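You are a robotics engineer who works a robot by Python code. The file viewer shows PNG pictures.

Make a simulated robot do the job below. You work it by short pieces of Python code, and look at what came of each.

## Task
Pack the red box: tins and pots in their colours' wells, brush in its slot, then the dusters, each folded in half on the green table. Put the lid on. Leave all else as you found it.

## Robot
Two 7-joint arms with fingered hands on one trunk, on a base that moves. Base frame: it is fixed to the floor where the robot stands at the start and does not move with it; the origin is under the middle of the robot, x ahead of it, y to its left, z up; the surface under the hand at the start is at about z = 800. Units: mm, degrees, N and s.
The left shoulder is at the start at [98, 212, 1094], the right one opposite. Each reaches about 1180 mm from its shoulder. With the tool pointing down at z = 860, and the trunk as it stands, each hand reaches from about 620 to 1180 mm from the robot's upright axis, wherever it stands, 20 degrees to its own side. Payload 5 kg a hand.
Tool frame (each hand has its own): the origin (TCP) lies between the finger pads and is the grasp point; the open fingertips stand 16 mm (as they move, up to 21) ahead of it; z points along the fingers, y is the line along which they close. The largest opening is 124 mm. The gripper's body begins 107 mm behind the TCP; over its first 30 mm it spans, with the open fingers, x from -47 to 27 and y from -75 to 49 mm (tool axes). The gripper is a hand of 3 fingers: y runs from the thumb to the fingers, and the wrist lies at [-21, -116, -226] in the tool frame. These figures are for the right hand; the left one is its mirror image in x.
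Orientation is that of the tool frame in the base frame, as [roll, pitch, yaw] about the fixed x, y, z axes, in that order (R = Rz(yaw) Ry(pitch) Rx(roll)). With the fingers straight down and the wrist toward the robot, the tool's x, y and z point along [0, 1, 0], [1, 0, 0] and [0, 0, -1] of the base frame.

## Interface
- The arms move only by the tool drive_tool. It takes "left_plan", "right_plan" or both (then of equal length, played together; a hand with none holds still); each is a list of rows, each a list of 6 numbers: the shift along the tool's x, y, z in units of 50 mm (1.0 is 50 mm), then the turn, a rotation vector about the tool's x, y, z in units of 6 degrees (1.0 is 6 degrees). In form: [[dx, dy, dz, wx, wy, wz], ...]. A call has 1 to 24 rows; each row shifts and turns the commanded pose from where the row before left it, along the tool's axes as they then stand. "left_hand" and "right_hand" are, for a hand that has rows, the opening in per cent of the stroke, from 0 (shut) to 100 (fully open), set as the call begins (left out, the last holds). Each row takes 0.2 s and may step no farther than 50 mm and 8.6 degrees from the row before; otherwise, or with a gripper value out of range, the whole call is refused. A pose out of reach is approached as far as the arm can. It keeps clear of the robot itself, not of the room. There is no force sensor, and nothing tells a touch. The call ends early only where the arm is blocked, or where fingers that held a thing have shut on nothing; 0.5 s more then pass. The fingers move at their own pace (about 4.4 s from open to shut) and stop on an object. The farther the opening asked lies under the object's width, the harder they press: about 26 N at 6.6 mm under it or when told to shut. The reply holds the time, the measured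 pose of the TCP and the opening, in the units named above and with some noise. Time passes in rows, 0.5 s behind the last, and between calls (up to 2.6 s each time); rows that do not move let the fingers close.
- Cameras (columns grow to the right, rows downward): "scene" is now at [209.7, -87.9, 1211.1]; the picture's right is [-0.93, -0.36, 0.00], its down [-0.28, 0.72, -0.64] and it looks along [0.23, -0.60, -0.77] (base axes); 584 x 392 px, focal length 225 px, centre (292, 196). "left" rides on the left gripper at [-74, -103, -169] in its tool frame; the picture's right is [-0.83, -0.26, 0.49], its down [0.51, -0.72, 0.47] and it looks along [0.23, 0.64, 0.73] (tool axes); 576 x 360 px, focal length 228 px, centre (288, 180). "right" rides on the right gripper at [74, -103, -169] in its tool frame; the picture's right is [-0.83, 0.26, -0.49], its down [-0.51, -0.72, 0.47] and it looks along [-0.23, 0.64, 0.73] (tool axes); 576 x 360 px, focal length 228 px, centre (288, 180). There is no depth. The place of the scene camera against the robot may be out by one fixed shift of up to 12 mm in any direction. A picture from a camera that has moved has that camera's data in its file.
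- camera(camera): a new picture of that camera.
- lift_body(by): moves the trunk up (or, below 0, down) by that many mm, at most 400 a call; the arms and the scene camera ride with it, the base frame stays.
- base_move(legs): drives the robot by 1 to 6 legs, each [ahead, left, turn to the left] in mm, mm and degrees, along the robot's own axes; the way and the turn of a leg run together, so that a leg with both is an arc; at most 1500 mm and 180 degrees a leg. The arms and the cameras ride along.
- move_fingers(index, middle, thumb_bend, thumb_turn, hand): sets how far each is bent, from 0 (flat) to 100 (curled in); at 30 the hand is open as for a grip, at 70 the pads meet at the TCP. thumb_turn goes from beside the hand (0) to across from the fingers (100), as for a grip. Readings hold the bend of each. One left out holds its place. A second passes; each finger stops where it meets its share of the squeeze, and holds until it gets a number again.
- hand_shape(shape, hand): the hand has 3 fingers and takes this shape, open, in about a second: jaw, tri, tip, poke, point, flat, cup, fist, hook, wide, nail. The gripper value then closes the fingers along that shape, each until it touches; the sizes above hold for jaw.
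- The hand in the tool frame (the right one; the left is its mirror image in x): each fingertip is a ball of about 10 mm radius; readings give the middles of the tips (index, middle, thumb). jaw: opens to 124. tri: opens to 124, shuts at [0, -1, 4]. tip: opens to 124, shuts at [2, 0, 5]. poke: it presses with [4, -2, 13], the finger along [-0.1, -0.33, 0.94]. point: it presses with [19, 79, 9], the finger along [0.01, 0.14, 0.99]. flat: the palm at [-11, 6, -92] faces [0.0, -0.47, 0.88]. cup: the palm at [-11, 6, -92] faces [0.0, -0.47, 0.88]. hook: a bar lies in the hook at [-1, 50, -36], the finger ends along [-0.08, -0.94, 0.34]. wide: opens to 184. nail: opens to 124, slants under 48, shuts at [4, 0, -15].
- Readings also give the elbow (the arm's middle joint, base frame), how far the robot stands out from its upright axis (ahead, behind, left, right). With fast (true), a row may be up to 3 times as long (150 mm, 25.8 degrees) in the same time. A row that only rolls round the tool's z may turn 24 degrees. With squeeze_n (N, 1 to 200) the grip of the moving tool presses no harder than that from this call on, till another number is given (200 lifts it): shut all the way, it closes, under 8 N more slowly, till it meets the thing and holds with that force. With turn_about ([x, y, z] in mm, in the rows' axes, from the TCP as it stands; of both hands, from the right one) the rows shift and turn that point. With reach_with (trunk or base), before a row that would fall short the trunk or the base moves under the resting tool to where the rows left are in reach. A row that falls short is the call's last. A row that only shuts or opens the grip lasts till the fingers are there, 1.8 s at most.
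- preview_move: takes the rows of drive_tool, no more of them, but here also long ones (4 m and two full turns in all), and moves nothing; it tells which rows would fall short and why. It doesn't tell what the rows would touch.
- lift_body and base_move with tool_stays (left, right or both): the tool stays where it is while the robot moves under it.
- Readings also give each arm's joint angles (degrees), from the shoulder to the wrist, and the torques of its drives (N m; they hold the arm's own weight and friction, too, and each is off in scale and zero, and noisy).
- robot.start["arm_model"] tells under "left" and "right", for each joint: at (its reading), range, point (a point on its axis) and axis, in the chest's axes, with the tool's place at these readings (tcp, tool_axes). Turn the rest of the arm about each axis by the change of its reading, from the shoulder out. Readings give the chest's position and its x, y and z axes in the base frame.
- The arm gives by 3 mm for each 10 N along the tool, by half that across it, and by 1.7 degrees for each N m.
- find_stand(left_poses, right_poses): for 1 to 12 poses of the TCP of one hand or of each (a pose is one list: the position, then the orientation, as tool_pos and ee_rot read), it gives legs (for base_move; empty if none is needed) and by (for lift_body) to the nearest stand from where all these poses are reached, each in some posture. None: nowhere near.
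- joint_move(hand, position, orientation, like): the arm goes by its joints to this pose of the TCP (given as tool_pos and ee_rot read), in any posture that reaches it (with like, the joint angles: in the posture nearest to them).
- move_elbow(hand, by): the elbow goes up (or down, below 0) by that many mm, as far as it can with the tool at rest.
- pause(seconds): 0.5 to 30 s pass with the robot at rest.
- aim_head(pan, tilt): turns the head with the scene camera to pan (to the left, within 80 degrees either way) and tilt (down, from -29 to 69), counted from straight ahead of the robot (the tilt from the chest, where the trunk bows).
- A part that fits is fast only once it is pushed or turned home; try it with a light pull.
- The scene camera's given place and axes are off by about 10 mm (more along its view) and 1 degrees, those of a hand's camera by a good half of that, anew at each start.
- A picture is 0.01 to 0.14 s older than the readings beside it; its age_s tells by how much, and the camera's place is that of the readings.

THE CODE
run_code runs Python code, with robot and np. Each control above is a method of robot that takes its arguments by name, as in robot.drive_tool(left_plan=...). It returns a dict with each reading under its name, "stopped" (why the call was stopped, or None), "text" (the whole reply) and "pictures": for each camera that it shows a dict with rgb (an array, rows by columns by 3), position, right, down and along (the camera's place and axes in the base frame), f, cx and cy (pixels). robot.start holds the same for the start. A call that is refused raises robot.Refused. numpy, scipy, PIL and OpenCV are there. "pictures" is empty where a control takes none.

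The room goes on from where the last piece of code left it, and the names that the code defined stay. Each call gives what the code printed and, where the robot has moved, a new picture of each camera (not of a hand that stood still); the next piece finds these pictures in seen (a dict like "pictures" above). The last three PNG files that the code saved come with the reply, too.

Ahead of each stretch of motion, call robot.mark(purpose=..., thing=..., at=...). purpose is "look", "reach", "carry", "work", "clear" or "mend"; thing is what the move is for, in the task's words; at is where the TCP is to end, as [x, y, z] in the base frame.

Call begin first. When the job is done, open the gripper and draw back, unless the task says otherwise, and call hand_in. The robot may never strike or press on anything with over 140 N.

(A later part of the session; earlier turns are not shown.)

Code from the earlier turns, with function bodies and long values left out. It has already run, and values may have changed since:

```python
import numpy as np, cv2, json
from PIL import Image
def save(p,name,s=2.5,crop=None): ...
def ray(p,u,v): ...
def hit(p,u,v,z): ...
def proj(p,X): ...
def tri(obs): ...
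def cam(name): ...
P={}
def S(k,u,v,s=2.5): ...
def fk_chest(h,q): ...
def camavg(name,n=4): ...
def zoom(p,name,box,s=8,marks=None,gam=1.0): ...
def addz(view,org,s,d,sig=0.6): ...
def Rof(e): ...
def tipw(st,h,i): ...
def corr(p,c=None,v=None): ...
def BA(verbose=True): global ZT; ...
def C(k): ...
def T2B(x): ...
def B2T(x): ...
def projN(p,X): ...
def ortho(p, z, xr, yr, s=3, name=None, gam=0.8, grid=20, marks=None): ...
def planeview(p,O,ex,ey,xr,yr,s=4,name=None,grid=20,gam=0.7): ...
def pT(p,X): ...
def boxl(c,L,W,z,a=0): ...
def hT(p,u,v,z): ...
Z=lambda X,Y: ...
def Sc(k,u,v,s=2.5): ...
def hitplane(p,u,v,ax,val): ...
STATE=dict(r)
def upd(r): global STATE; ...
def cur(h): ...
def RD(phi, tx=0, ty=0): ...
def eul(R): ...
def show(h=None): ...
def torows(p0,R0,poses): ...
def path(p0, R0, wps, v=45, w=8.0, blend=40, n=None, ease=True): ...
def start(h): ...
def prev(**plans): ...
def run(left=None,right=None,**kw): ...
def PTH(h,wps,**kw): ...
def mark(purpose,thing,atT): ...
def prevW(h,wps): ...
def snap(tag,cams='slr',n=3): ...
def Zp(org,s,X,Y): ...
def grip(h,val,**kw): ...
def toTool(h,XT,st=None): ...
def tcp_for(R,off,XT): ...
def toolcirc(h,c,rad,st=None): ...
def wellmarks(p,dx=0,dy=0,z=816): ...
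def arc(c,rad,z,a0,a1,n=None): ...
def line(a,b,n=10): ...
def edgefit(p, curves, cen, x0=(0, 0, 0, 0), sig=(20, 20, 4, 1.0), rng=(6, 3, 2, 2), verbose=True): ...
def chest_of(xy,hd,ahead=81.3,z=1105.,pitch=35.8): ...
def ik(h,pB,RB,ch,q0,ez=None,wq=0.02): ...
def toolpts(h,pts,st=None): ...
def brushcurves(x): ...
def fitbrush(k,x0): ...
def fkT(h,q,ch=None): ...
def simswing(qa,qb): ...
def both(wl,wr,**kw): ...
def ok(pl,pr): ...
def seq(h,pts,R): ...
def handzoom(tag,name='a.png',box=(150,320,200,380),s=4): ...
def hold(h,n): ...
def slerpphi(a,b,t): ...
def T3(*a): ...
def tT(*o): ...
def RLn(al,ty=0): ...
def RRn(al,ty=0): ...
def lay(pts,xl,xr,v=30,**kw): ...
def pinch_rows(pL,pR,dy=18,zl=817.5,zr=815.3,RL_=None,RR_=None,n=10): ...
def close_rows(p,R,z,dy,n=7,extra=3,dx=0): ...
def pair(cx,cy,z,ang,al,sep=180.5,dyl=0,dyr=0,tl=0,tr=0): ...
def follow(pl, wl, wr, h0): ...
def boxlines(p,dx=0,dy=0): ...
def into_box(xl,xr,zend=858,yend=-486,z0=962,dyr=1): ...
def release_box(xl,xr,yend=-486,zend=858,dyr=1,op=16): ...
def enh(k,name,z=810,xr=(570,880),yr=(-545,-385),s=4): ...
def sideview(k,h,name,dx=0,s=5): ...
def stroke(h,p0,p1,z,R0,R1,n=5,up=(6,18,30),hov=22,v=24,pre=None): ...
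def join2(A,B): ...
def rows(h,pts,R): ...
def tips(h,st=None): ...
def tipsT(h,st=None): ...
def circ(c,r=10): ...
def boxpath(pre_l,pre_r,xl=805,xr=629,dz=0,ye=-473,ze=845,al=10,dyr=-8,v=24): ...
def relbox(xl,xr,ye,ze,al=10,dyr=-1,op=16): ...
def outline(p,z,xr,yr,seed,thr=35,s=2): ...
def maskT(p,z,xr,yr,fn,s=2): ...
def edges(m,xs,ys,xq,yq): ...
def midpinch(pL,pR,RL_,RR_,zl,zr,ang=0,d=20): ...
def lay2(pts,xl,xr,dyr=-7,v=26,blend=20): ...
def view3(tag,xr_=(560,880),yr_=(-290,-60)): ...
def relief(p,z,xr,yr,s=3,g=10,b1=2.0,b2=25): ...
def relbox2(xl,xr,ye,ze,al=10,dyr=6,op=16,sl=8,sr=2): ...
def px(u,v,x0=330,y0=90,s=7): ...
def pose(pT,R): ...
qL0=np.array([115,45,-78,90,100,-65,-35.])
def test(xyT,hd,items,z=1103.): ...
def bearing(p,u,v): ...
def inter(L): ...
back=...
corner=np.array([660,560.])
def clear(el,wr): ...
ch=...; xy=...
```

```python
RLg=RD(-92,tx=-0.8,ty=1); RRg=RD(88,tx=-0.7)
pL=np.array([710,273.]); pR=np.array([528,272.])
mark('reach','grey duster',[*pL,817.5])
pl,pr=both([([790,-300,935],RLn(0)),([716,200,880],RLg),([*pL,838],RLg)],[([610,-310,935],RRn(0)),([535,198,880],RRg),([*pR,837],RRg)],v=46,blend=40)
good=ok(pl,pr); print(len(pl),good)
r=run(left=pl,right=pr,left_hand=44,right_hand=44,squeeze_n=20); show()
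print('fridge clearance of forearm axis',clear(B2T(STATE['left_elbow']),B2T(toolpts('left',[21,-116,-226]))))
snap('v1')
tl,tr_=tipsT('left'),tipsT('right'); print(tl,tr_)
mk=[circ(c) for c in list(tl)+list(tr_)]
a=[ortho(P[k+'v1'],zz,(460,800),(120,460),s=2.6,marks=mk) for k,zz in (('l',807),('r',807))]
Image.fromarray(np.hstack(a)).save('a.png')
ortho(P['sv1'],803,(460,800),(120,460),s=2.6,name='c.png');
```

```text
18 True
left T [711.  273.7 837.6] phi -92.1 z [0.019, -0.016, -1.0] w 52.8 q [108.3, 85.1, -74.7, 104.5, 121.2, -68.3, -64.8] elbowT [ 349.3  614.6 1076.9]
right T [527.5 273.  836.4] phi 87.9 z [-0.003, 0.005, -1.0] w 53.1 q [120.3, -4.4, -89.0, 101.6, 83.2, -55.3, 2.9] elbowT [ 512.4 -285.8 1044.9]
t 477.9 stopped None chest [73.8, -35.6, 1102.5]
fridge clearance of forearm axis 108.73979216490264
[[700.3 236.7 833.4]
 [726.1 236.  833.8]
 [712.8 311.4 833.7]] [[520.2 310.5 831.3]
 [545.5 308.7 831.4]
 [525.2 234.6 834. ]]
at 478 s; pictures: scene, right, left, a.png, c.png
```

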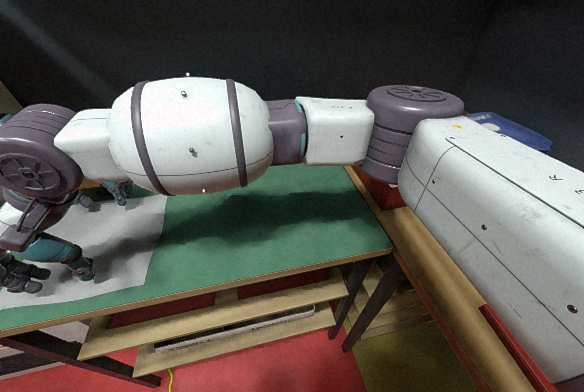

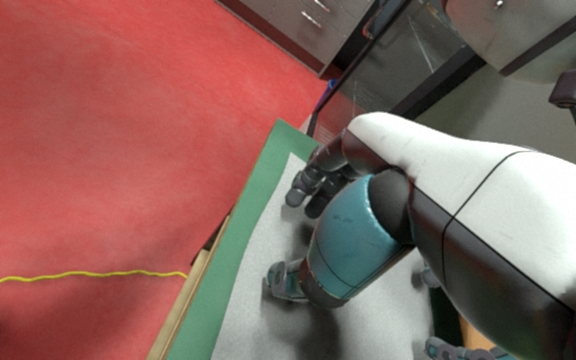

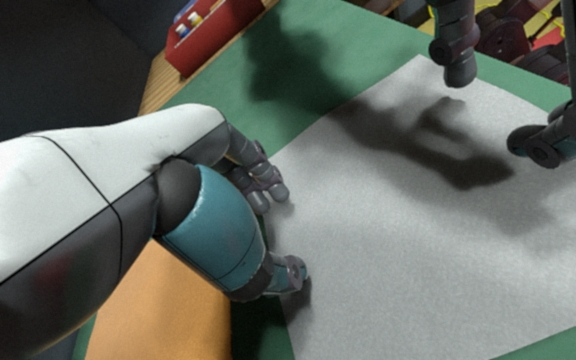

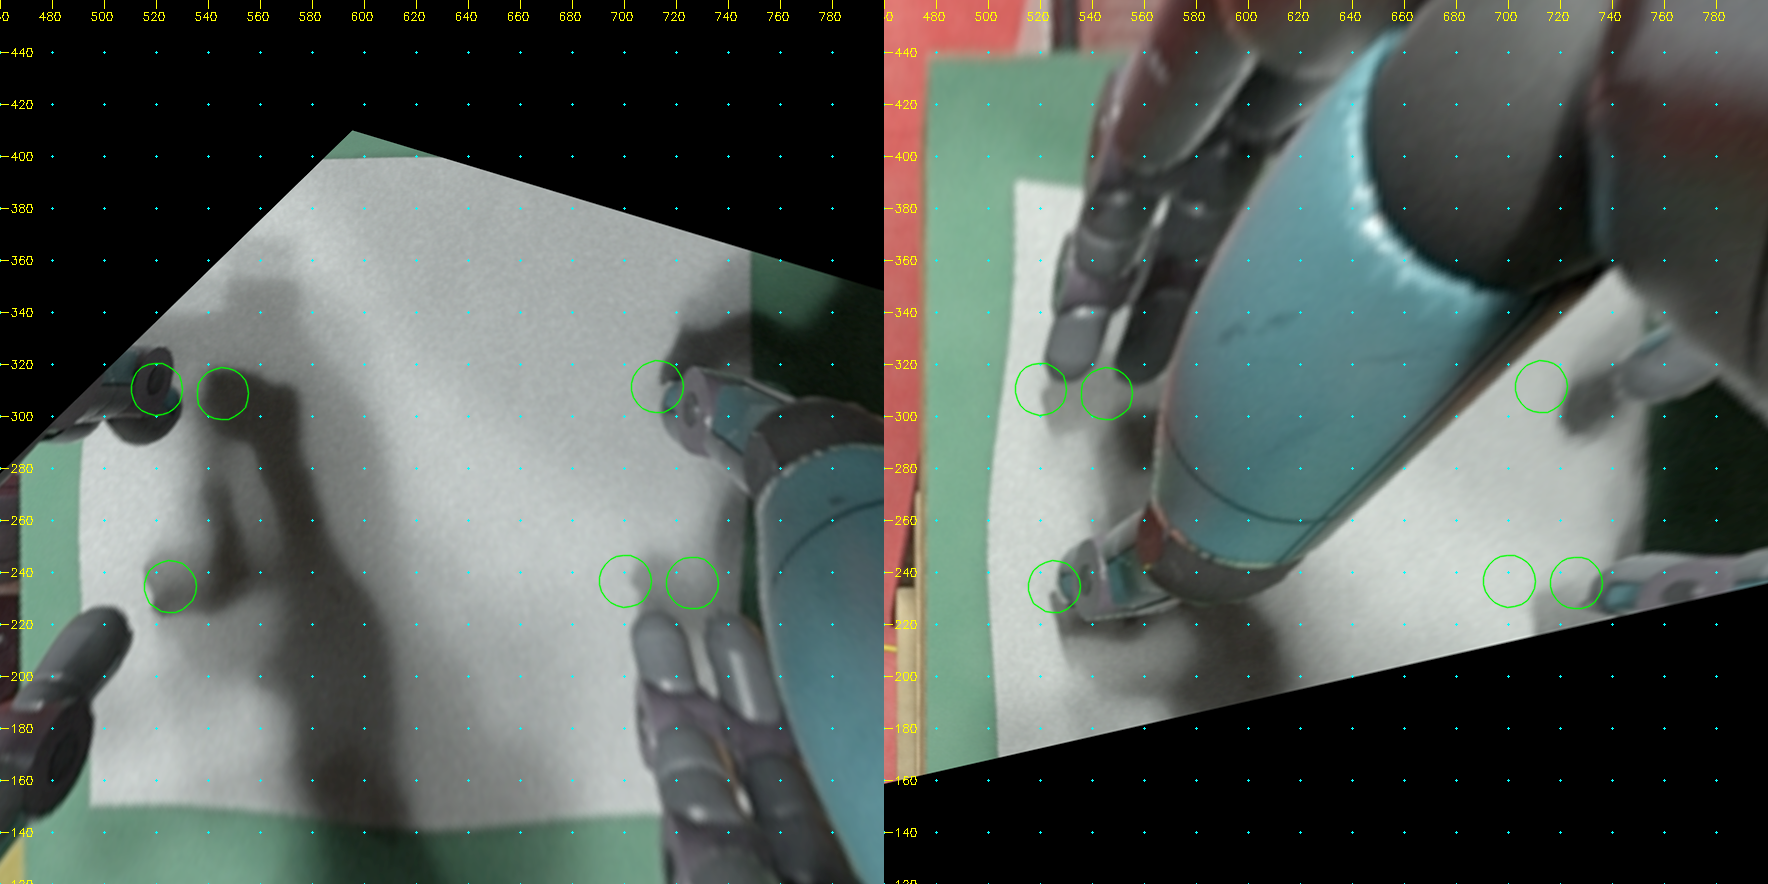

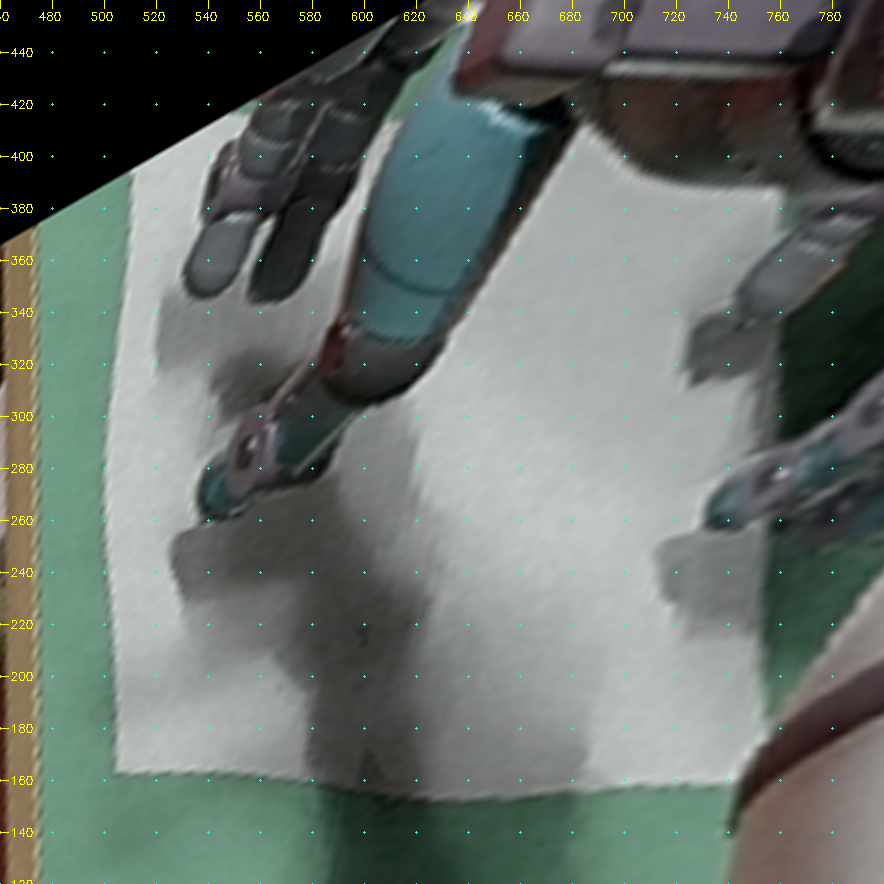

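```python
RLg=RD(-91.5,tx=-0.7); RRg=RD(88.5,tx=-0.9)
pL=np.array([705,266.]); pR=np.array([530,263.5])
mark('reach','grey duster',[*pL,817.3])
pl,pr=both([([705.5,266.5,828],RLg),([*pL,817.3],RLg)],[([529.5,264,827],RRg),([*pR,815.3],RRg)],v=10,blend=5)
r=run(left=pl,right=pr); show()
mark('work','grey duster',[705.4,282,850])
r=midpinch(pL,pR,RLg,RRg,817.3,815.3,ang=-1.5,d=16); show()
print(STATE['left_fingertips'],STATE['right_fingertips'])
snap('v2'); handzoom('v2')
ortho(P['sv2'],803,(460,800),(120,460),s=2.6,name='c.png');
```

```text
left T [706.1 266.4 819.7] phi -91.5 z [0.007, -0.012, -1.0] w 53.1 q [106.8, 84.7, -75.2, 105.2, 120.4, -66.5, -63.9] elbowT [ 351.6  613.  1074.1]
right T [529.9 264.6 817.6] phi 88.6 z [0.002, 0.017, -1.0] w 53.4 q [118.5, -3.0, -89.9, 102.0, 82.1, -54.0, 1.2] elbowT [ 509.2 -296.7 1029.1]
t 479.1 stopped None chest [72.7, -35.7, 1102.6]
STOPPED stopped in row 16 (right hand): the held thing left the tool; the commanded pose is now the measured one
left T [705.9 282.6 849.5] phi -91.7 z [-0.0, -0.01, -1.0] w 2.0 q [107.6, 85.8, -72.6, 104.5, 121.6, -70.6, -63.6] elbowT [ 345.   616.7 1078.9]
right T [530.8 280.7 850.2] phi 88.5 z [0.0, 0.017, -1.0] w 0.6 q [120.8, -5.1, -87.8, 100.7, 84.1, -55.6, 2.0] elbowT [ 513.4 -280.6 1048.9]
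t 482.9 stopped stopped in row 16 (right hand): the held thing left the tool; the commanded pose is now the measured one chest [74.0, -35.9, 1102.2]
[[-8.3, 23.9, 5.2], [16.0, 5.5, 5.1], [0.5, -6.8, 4.1]] [[6.3, -2.0, 3.1], [-14.6, -4.4, 2.2], [-0.7, -14.8, 1.0]]
at 483 s; pictures: scene, right, left, a.png, c.png
```

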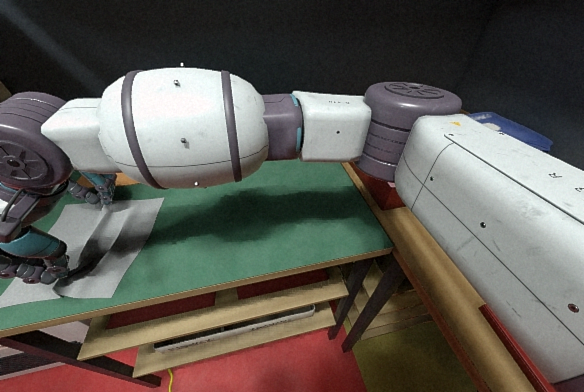

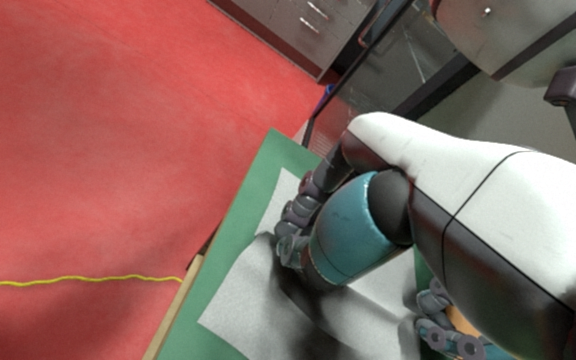

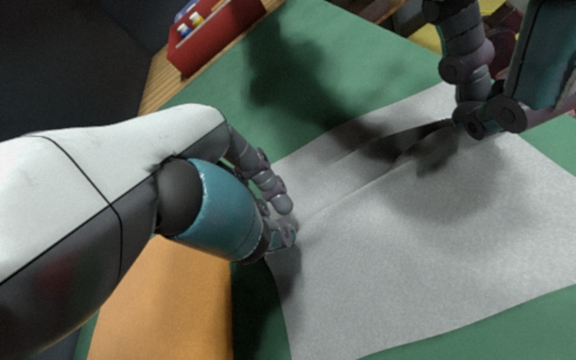

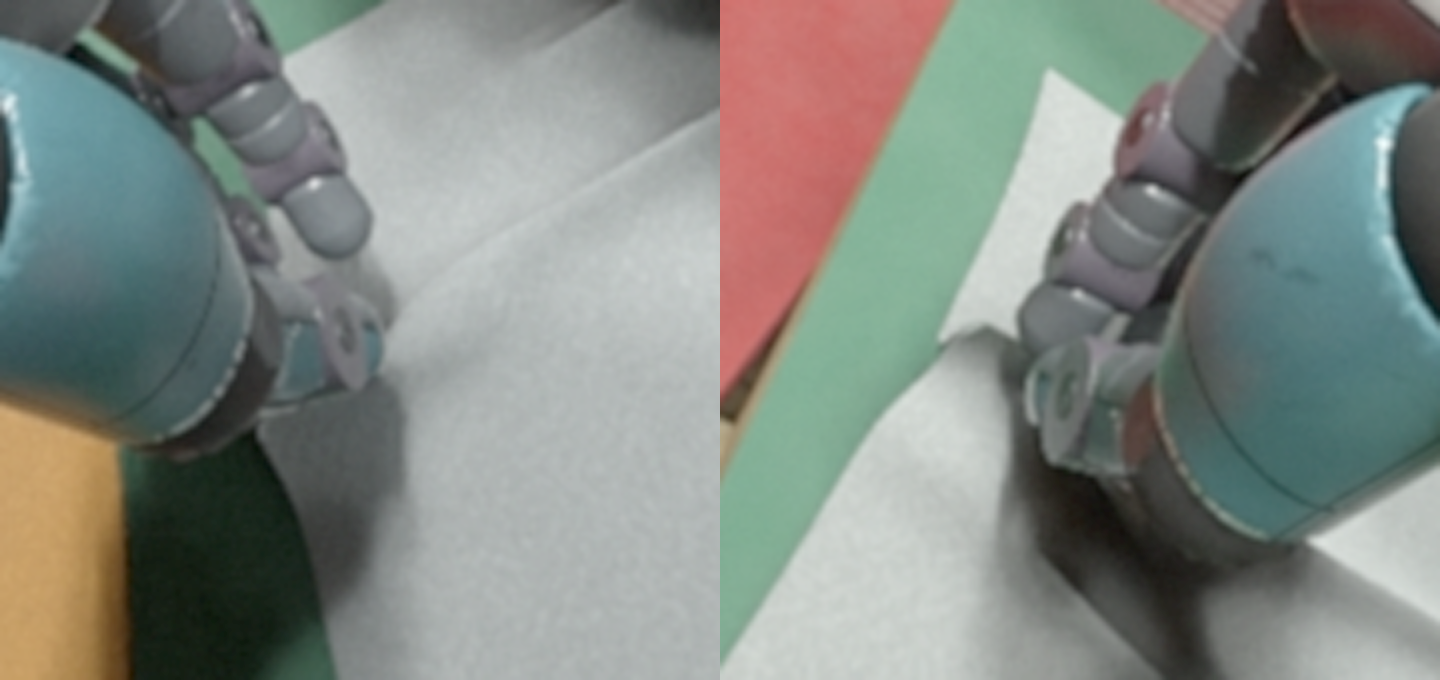

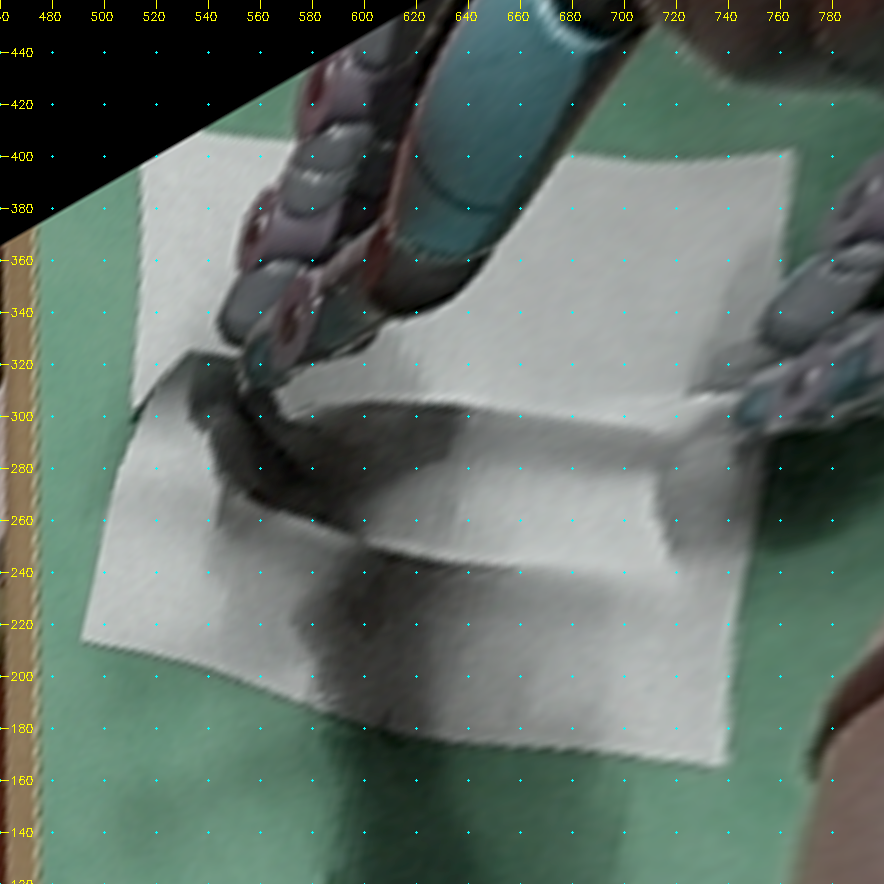

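```python
mk=[circ(c) for c in list(tipsT('left'))+list(tipsT('right'))]
a=[ortho(P[k+'v2'],zz,(460,800),(120,460),s=2.6,marks=mk) for k,zz in (('l',807),('r',807))]
Image.fromarray(np.hstack(a)).save('a.png')
zoom(P['sv2'],'c.png',(0,185,175,315),s=8,gam=0.7)
zoom(P['rv2'],'d.png',(190,160,460,360),s=5.5 if False else 5,gam=0.6)
print(STATE['left_bend'],STATE['right_bend'])
```

```text
[61.0, 71.0, 70.0, 100.0] [72.0, 73.0, 64.0, 100.0]
at 483 s; pictures: a.png, c.png, d.png
```

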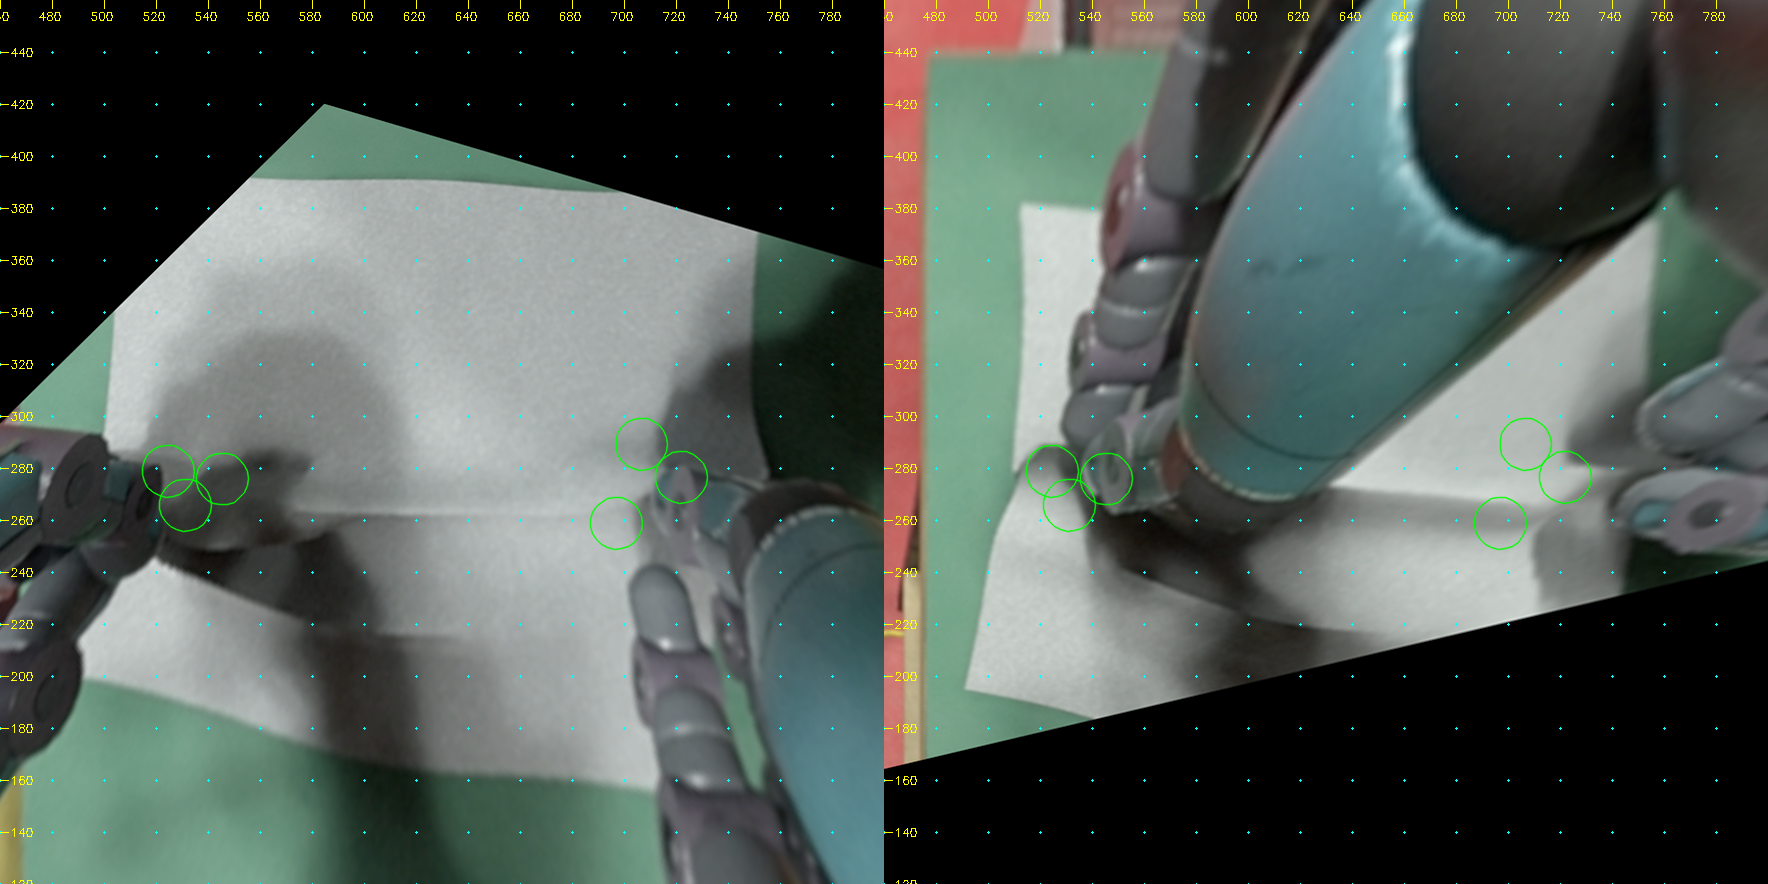

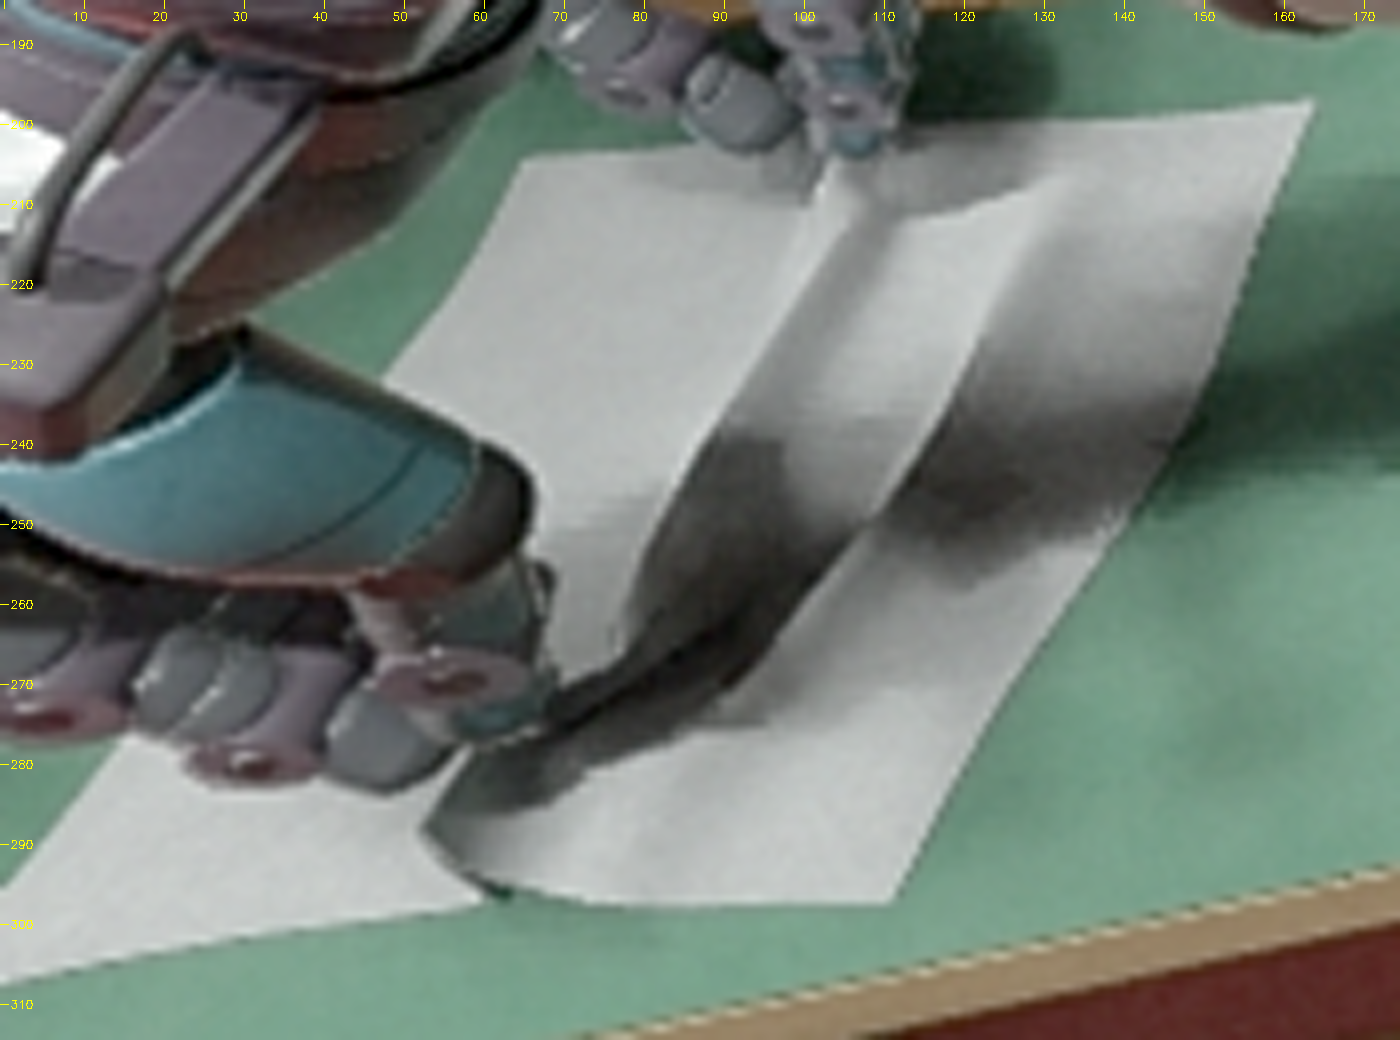

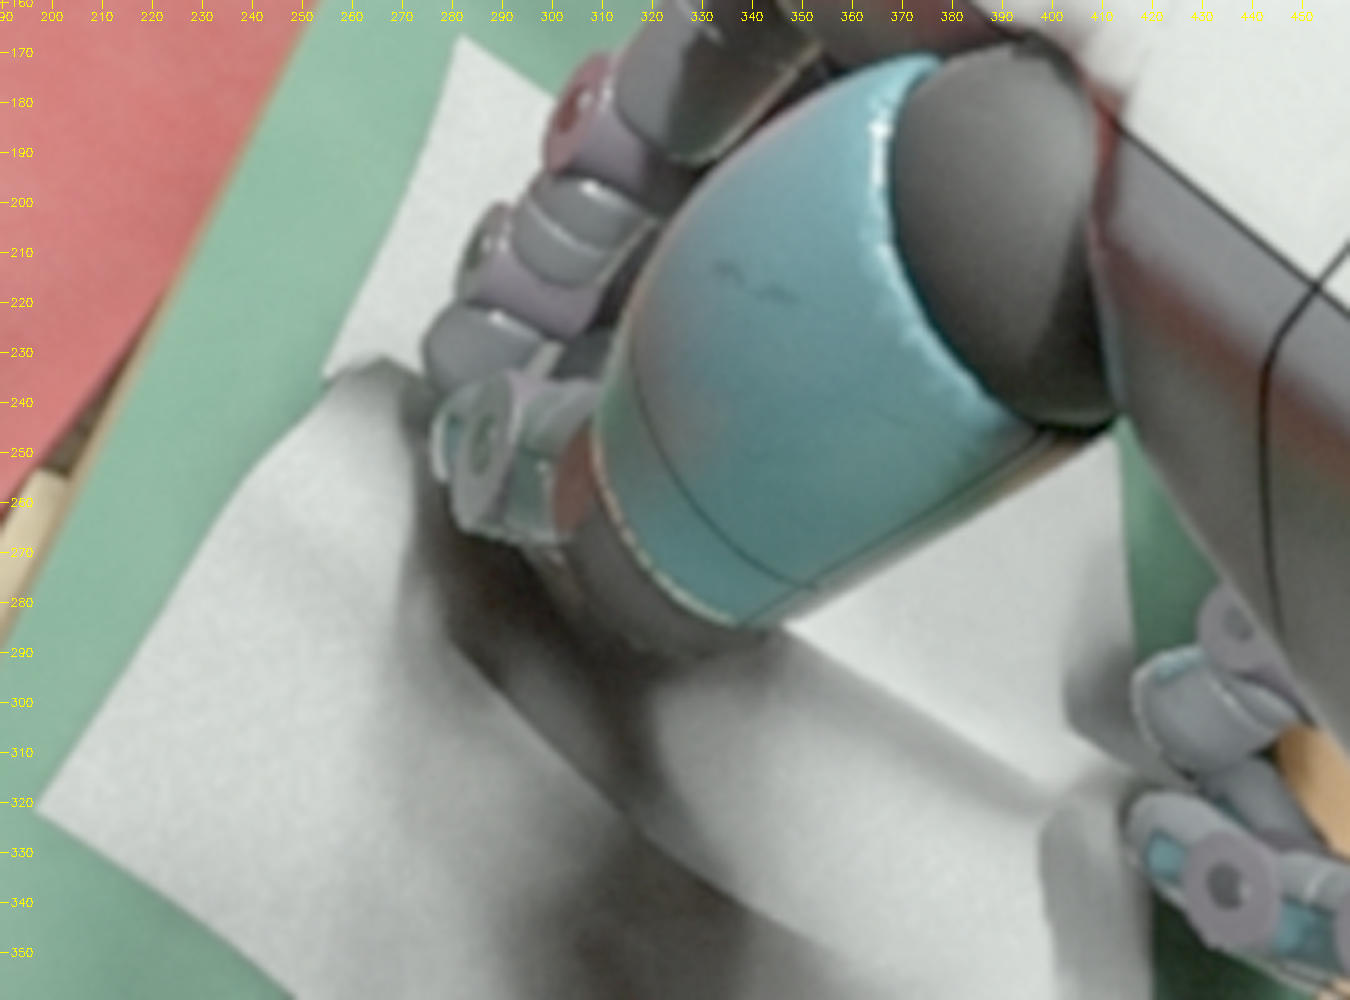

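```python
RLg=RD(-97,tx=-0.9); RRg=RD(83,tx=-1.5)
pL=np.array([703,267.]); pR=np.array([531,279.5])
mark('mend','grey duster',[*pL,818.5])
L=[(T2B([704.5,y,z]),RD(a,tx=-0.9)) for y,z,a in ((281,848,-92.5),(279,846,-93.5),(276,845,-94.5),(273,844,-95.5),(270,843,-96.5),(268,840,-97))]+rows('left',[[*pL,z] for z in (834,826,820,818.5)],RLg)
R_=[(T2B([531,280,z]),RD(a,tx=-1.2)) for z,a in ((850,87.5),(849,86.5),(848,85.5),(846,84.5),(843,83.5),(839,83))]+rows('right',[[*pR,z] for z in (832,824,818,816.3)],RRg)
r=run(left=L,right=R_,left_hand=36,right_hand=20); show()
snap('v3'); handzoom('v3','a.png')
def pinch2(pL,pR,RL_,RR_,zl,zr,dl,dr,n=8,top=850):
    dl=np.array(dl,float); dr=np.array(dr,float)
    L=close_rows(pL,RL_,zl,dl[1],n=n,extra=2,dx=dl[0]); R_=close_rows(pR,RR_,zr,dr[1],n=n,extra=2,dx=dr[0])
    r=run(left=L,right=R_,left_hand=0,right_hand=0,squeeze_n=22); print('closed',STATE['left_fingertips'],STATE['right_fingertips'],STATE['left_grip_width'],STATE['right_grip_width'],STATE['t'])
    eL=pL+dl; eR=pR+dr
    L=rows('left',[[*eL,z] for z in (zl+2,zl+2.5,zl+2.5,zl+3,828,838,top)],RL_); R_=rows('right',[[*eR,z] for z in (zr+2,zr+2.5,zr+2.5,zr+3,827,838,top)],RR_)
    r=run(left=L,right=R_,left_hand=0,right_hand=0,squeeze_n=22); print('lifted',STATE['left_fingertips'],STATE['right_fingertips'])
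    return r
mark('work','grey duster',[704,275,850])
r=pinch2(pL,pR,RLg,RRg,818.5,816.3,(1,8),(0,0)); show()
snap('v4'); handzoom('v4','d.png')
ortho(P['sv4'],803,(460,800),(120,460),s=2.6,name='c.png');
```

```text
left T [702.7 266.1 819.9] phi -97.1 z [-0.0, -0.016, -1.0] w 44.1 q [105.0, 83.6, -72.9, 104.0, 121.8, -70.3, -68.6] elbowT [ 359.2  610.4 1069. ]
right T [530.8 279.2 817.6] phi 83.1 z [0.006, 0.022, -1.0] w 25.8 q [118.8, -4.4, -90.4, 102.4, 76.6, -53.9, 10.2] elbowT [ 511.3 -285.  1031. ]
t 485.6 stopped None chest [73.4, -35.8, 1102.5]
closed [[-4.8, 1.8, 4.4], [16.0, 3.7, 5.1], [1.4, -12.4, 3.9]] [[4.3, 7.8, 5.1], [-16.1, 4.2, 4.9], [-1.4, -10.6, 5.2]] 0.0 0.0 489.9
lifted [[-5.0, 0.9, 3.8], [16.0, 3.7, 5.1], [1.4, -12.4, 3.9]] [[4.3, 7.8, 5.1], [-16.1, 4.2, 4.9], [-1.4, -10.6, 5.2]]
left T [703.3 274.9 850.8] phi -97.1 z [-0.0, -0.018, -1.0] w 0.0 q [106.3, 84.3, -70.6, 103.7, 122.7, -73.6, -67.6] elbowT [ 354.9  611.5 1073.9]
right T [530.4 279.1 850.2] phi 83.1 z [0.006, 0.024, -1.0] w 0.0 q [121.4, -4.5, -88.4, 102.8, 79.2, -55.0, 10.5] elbowT [ 513.1 -285.7 1053. ]
t 491.9 stopped None chest [73.6, -35.9, 1101.7]
at 493 s; pictures: scene, right, left, a.png, d.png, c.png
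```

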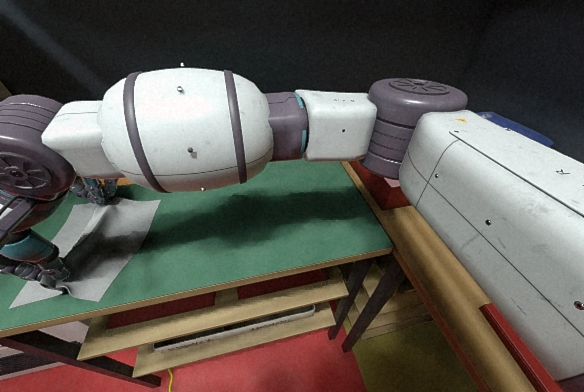

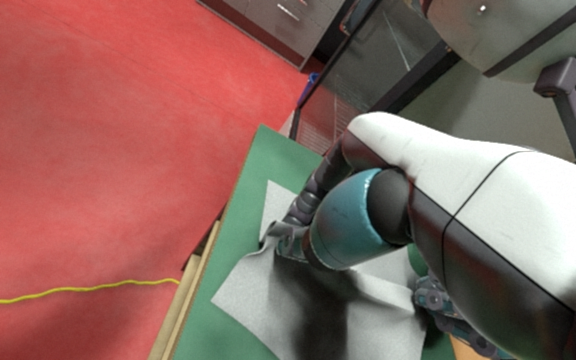

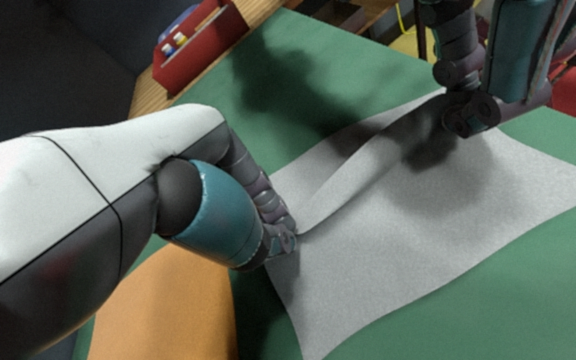

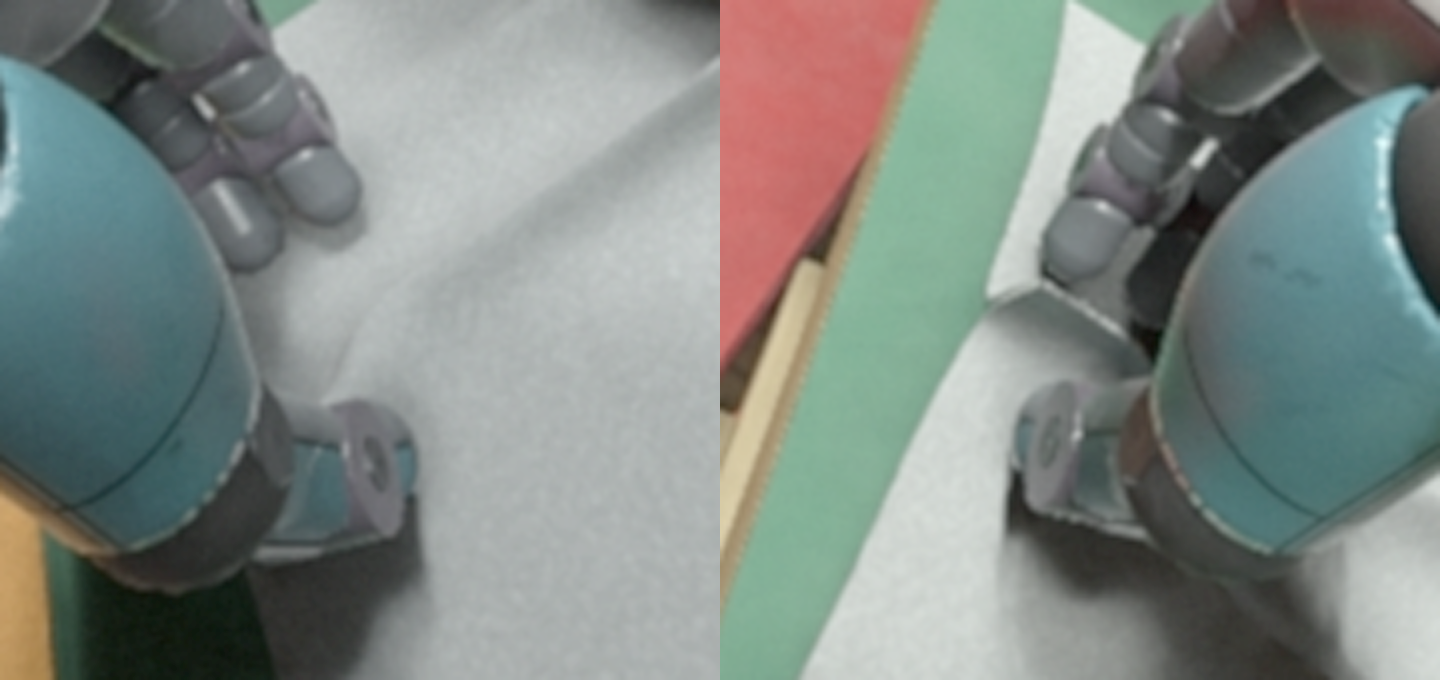

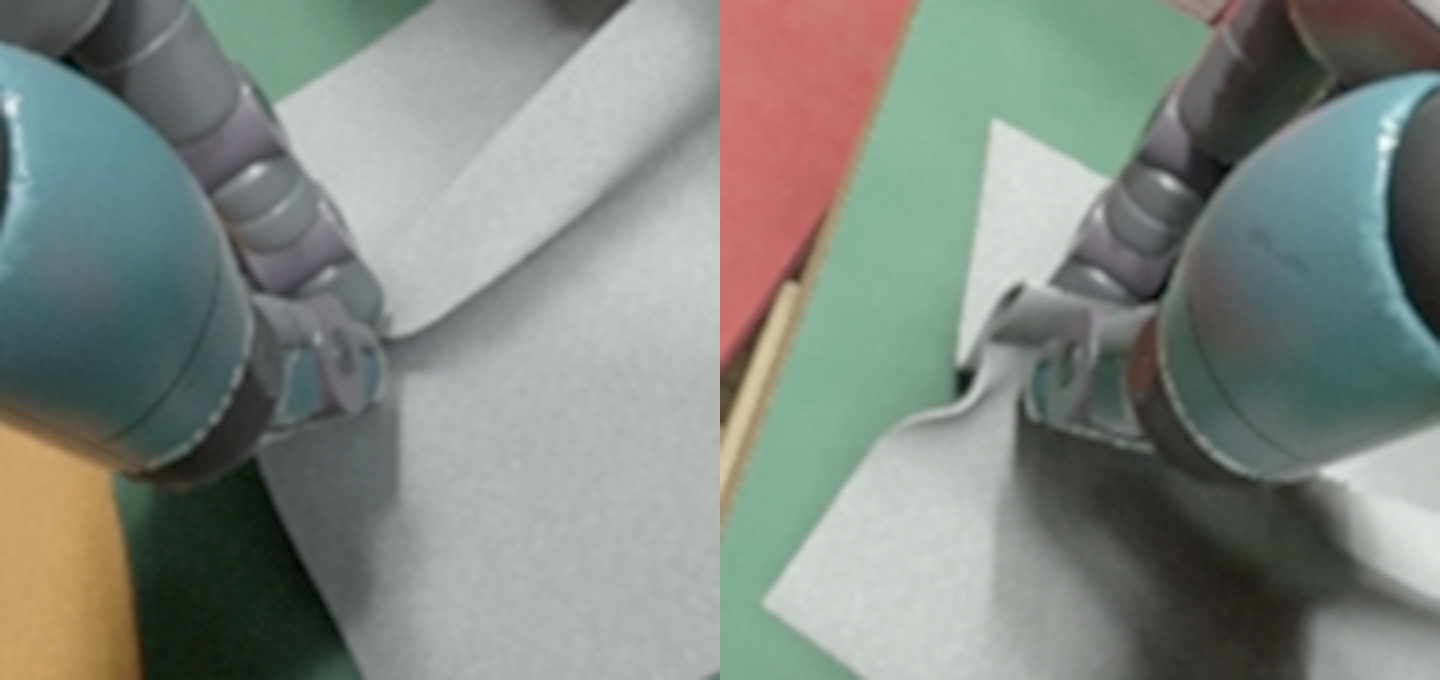

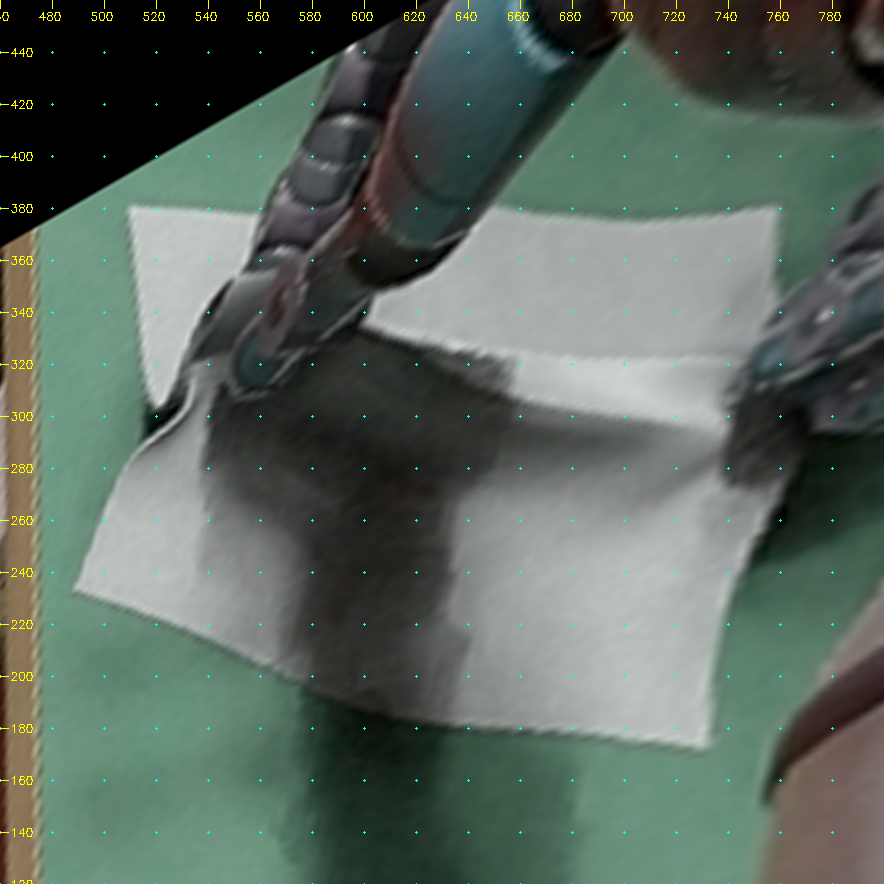

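```python
RLg=RD(-97,tx=0.9); pL=np.array([701,265.5])
mark('mend','grey duster',[703,281,850])
L=[(T2B([702.5,y,z]),RD(-97,tx=0)) for y,z in ((274,848),(272,846),(270,844),(268,842),(266.5,839))]+rows('left',[[*pL,z] for z in (833,826,820,817.6)],RLg)
r=run(left=L,left_hand=33); show('left')
L=close_rows(pL,RLg,817.6,15.5,n=7,extra=2,dx=2)+rows('left',[[703,281,z] for z in (819.5,820,820,821,828,838,850)],RLg)
r=run(left=L,left_hand=0,squeeze_n=22); show(); print(STATE['left_fingertips'],STATE['right_fingertips'])
snap('v5'); handzoom('v5','d.png')
ortho(P['sv5'],803,(460,800),(120,460),s=2.6,name='c.png');
```

```text
left T [700.7 264.7 819.8] phi -96.9 z [0.005, 0.012, -1.0] w 40.3 q [104.0, 83.4, -71.4, 105.0, 119.7, -70.7, -66.8] elbowT [ 359.4  609.3 1067. ]
t 494.8 stopped None chest [73.3, -36.1, 1101.8]
left T [702.3 280.7 850.6] phi -97.0 z [-0.002, 0.016, -1.0] w 11.3 q [104.9, 84.2, -68.7, 104.0, 120.8, -74.8, -66.4] elbowT [ 354.8  612.5 1073. ]
right T [530.4 279.2 850. ] phi 83.1 z [0.006, 0.024, -1.0] w 0.0 q [121.3, -4.5, -88.4, 102.8, 79.2, -55.0, 10.5] elbowT [ 513.1 -285.7 1053. ]
t 498.6 stopped None chest [73.7, -35.9, 1101.8]
[[-9.5, 22.4, 3.8], [16.4, 20.6, 3.1], [-0.9, 4.0, -0.4]] [[4.3, 7.8, 5.1], [-16.2, 3.3, 4.9], [-1.4, -10.6, 5.2]]
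at 499 s; pictures: scene, left, d.png, c.png
```

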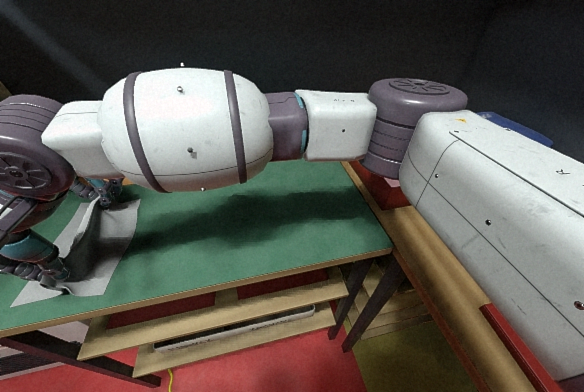

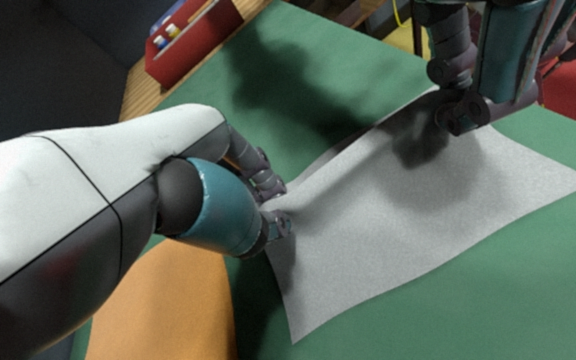

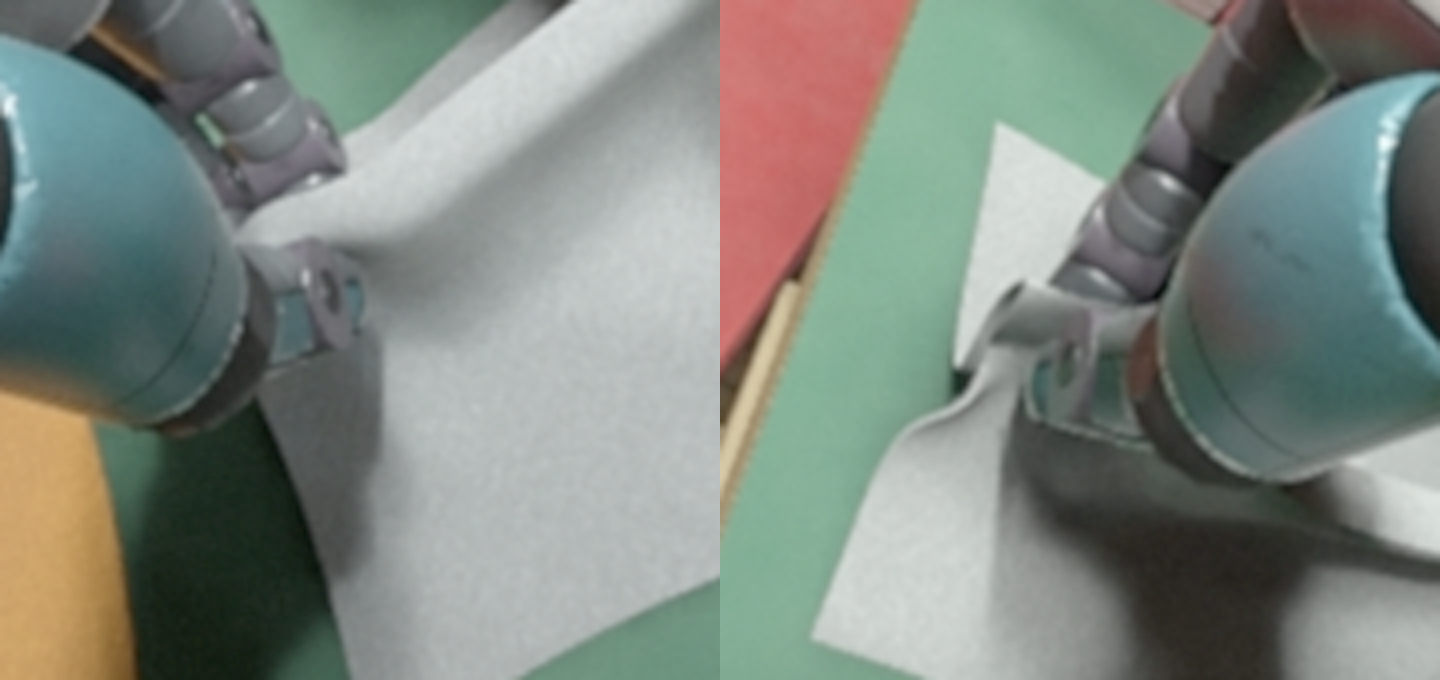

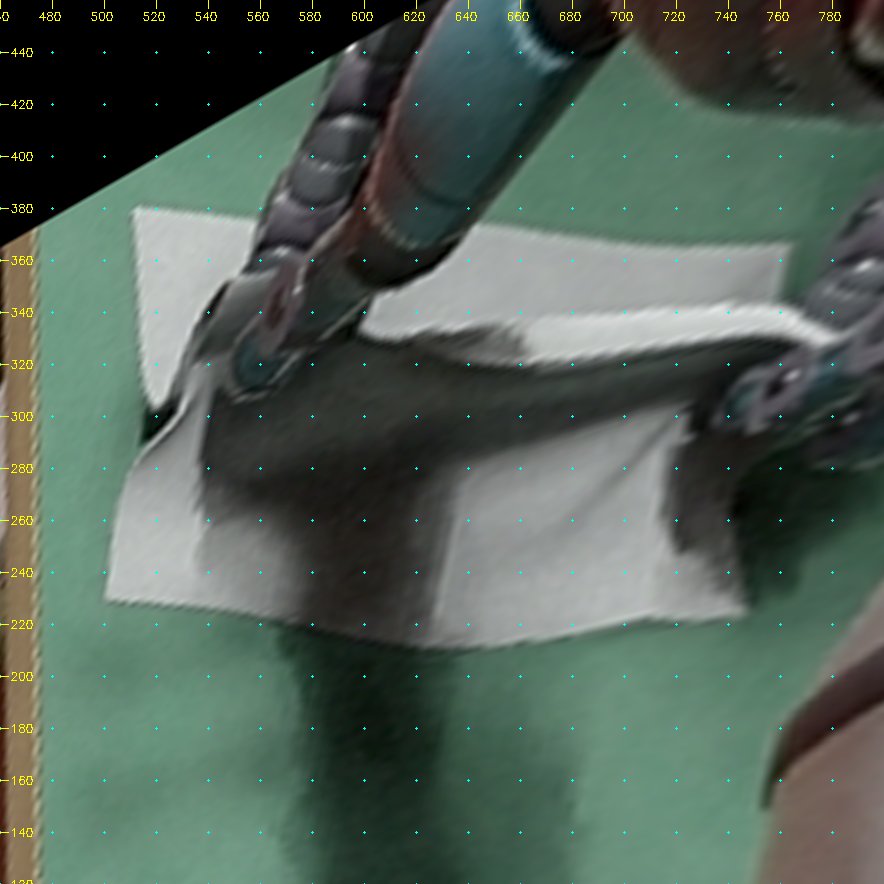

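```python
xl,xr=795,625
def lay3(pts,xl,xr,dyl=0,dyr=-7,v=26,blend=20,pre_l=[],pre_r=[]):
    wl=pre_l+[([xl,y+dyl,z],RLn(a)) for y,z,a in pts]; wr=pre_r+[([xr,y+dyr,z],RRn(a)) for y,z,a in pts]
    pl=PTH('left',wl,v=v,blend=blend); pr=follow(pl,wl,wr,(B2T(start('left')[0]),B2T(start('right')[0])))
    return pl,pr
mark('work','grey duster',[xl,90,945])
pl,pr=lay3([(80,945,0)],xl,xr,dyl=12,dyr=-6,v=28,blend=30,pre_l=[([703,276,912],RD(-96)),([720,240,945],RD(-94))],pre_r=[([531.5,270,912],RD(84)),([549.5,229,945],RD(86))])
good=ok(pl,pr); print(len(pl),good,[round(float(np.linalg.norm(a[0]-b[0])),1) for a,b in zip(pl,pr)])
r=run(left=pl,right=pr); show()
snap('v6')
zoom(P['sv6'],'a.png',(110,80,280,240),s=6,gam=0.8)
zoom(P['lv6'],'c.png',(230,70,560,320),s=4,gam=0.8)
zoom(P['rv6'],'d.png',(200,190,470,360),s=5,gam=0.7)
```

```text
12 True [171.9, 171.8, 171.6, 171.2, 170.9, 170.9, 170.9, 170.9, 170.9, 170.9, 170.9, 171.0]
left T [794.8  91.6 945.8] phi -90.2 z [-0.003, 0.002, -1.0] w 11.3 q [116.9, 61.8, -68.1, 95.6, 111.7, -76.5, -41.9] elbowT [ 504.4  501.8 1065. ]
right T [624.3  74.  944.7] phi 90.3 z [-0.002, -0.0, -1.0] w 0.0 q [125.9, 14.9, -80.5, 100.9, 104.8, -64.6, -21.3] elbowT [ 468.6 -441.5 1098. ]
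t 501.5 stopped None chest [73.4, -35.6, 1103.2]
at 502 s; pictures: scene, right, left, a.png, c.png, d.png
```

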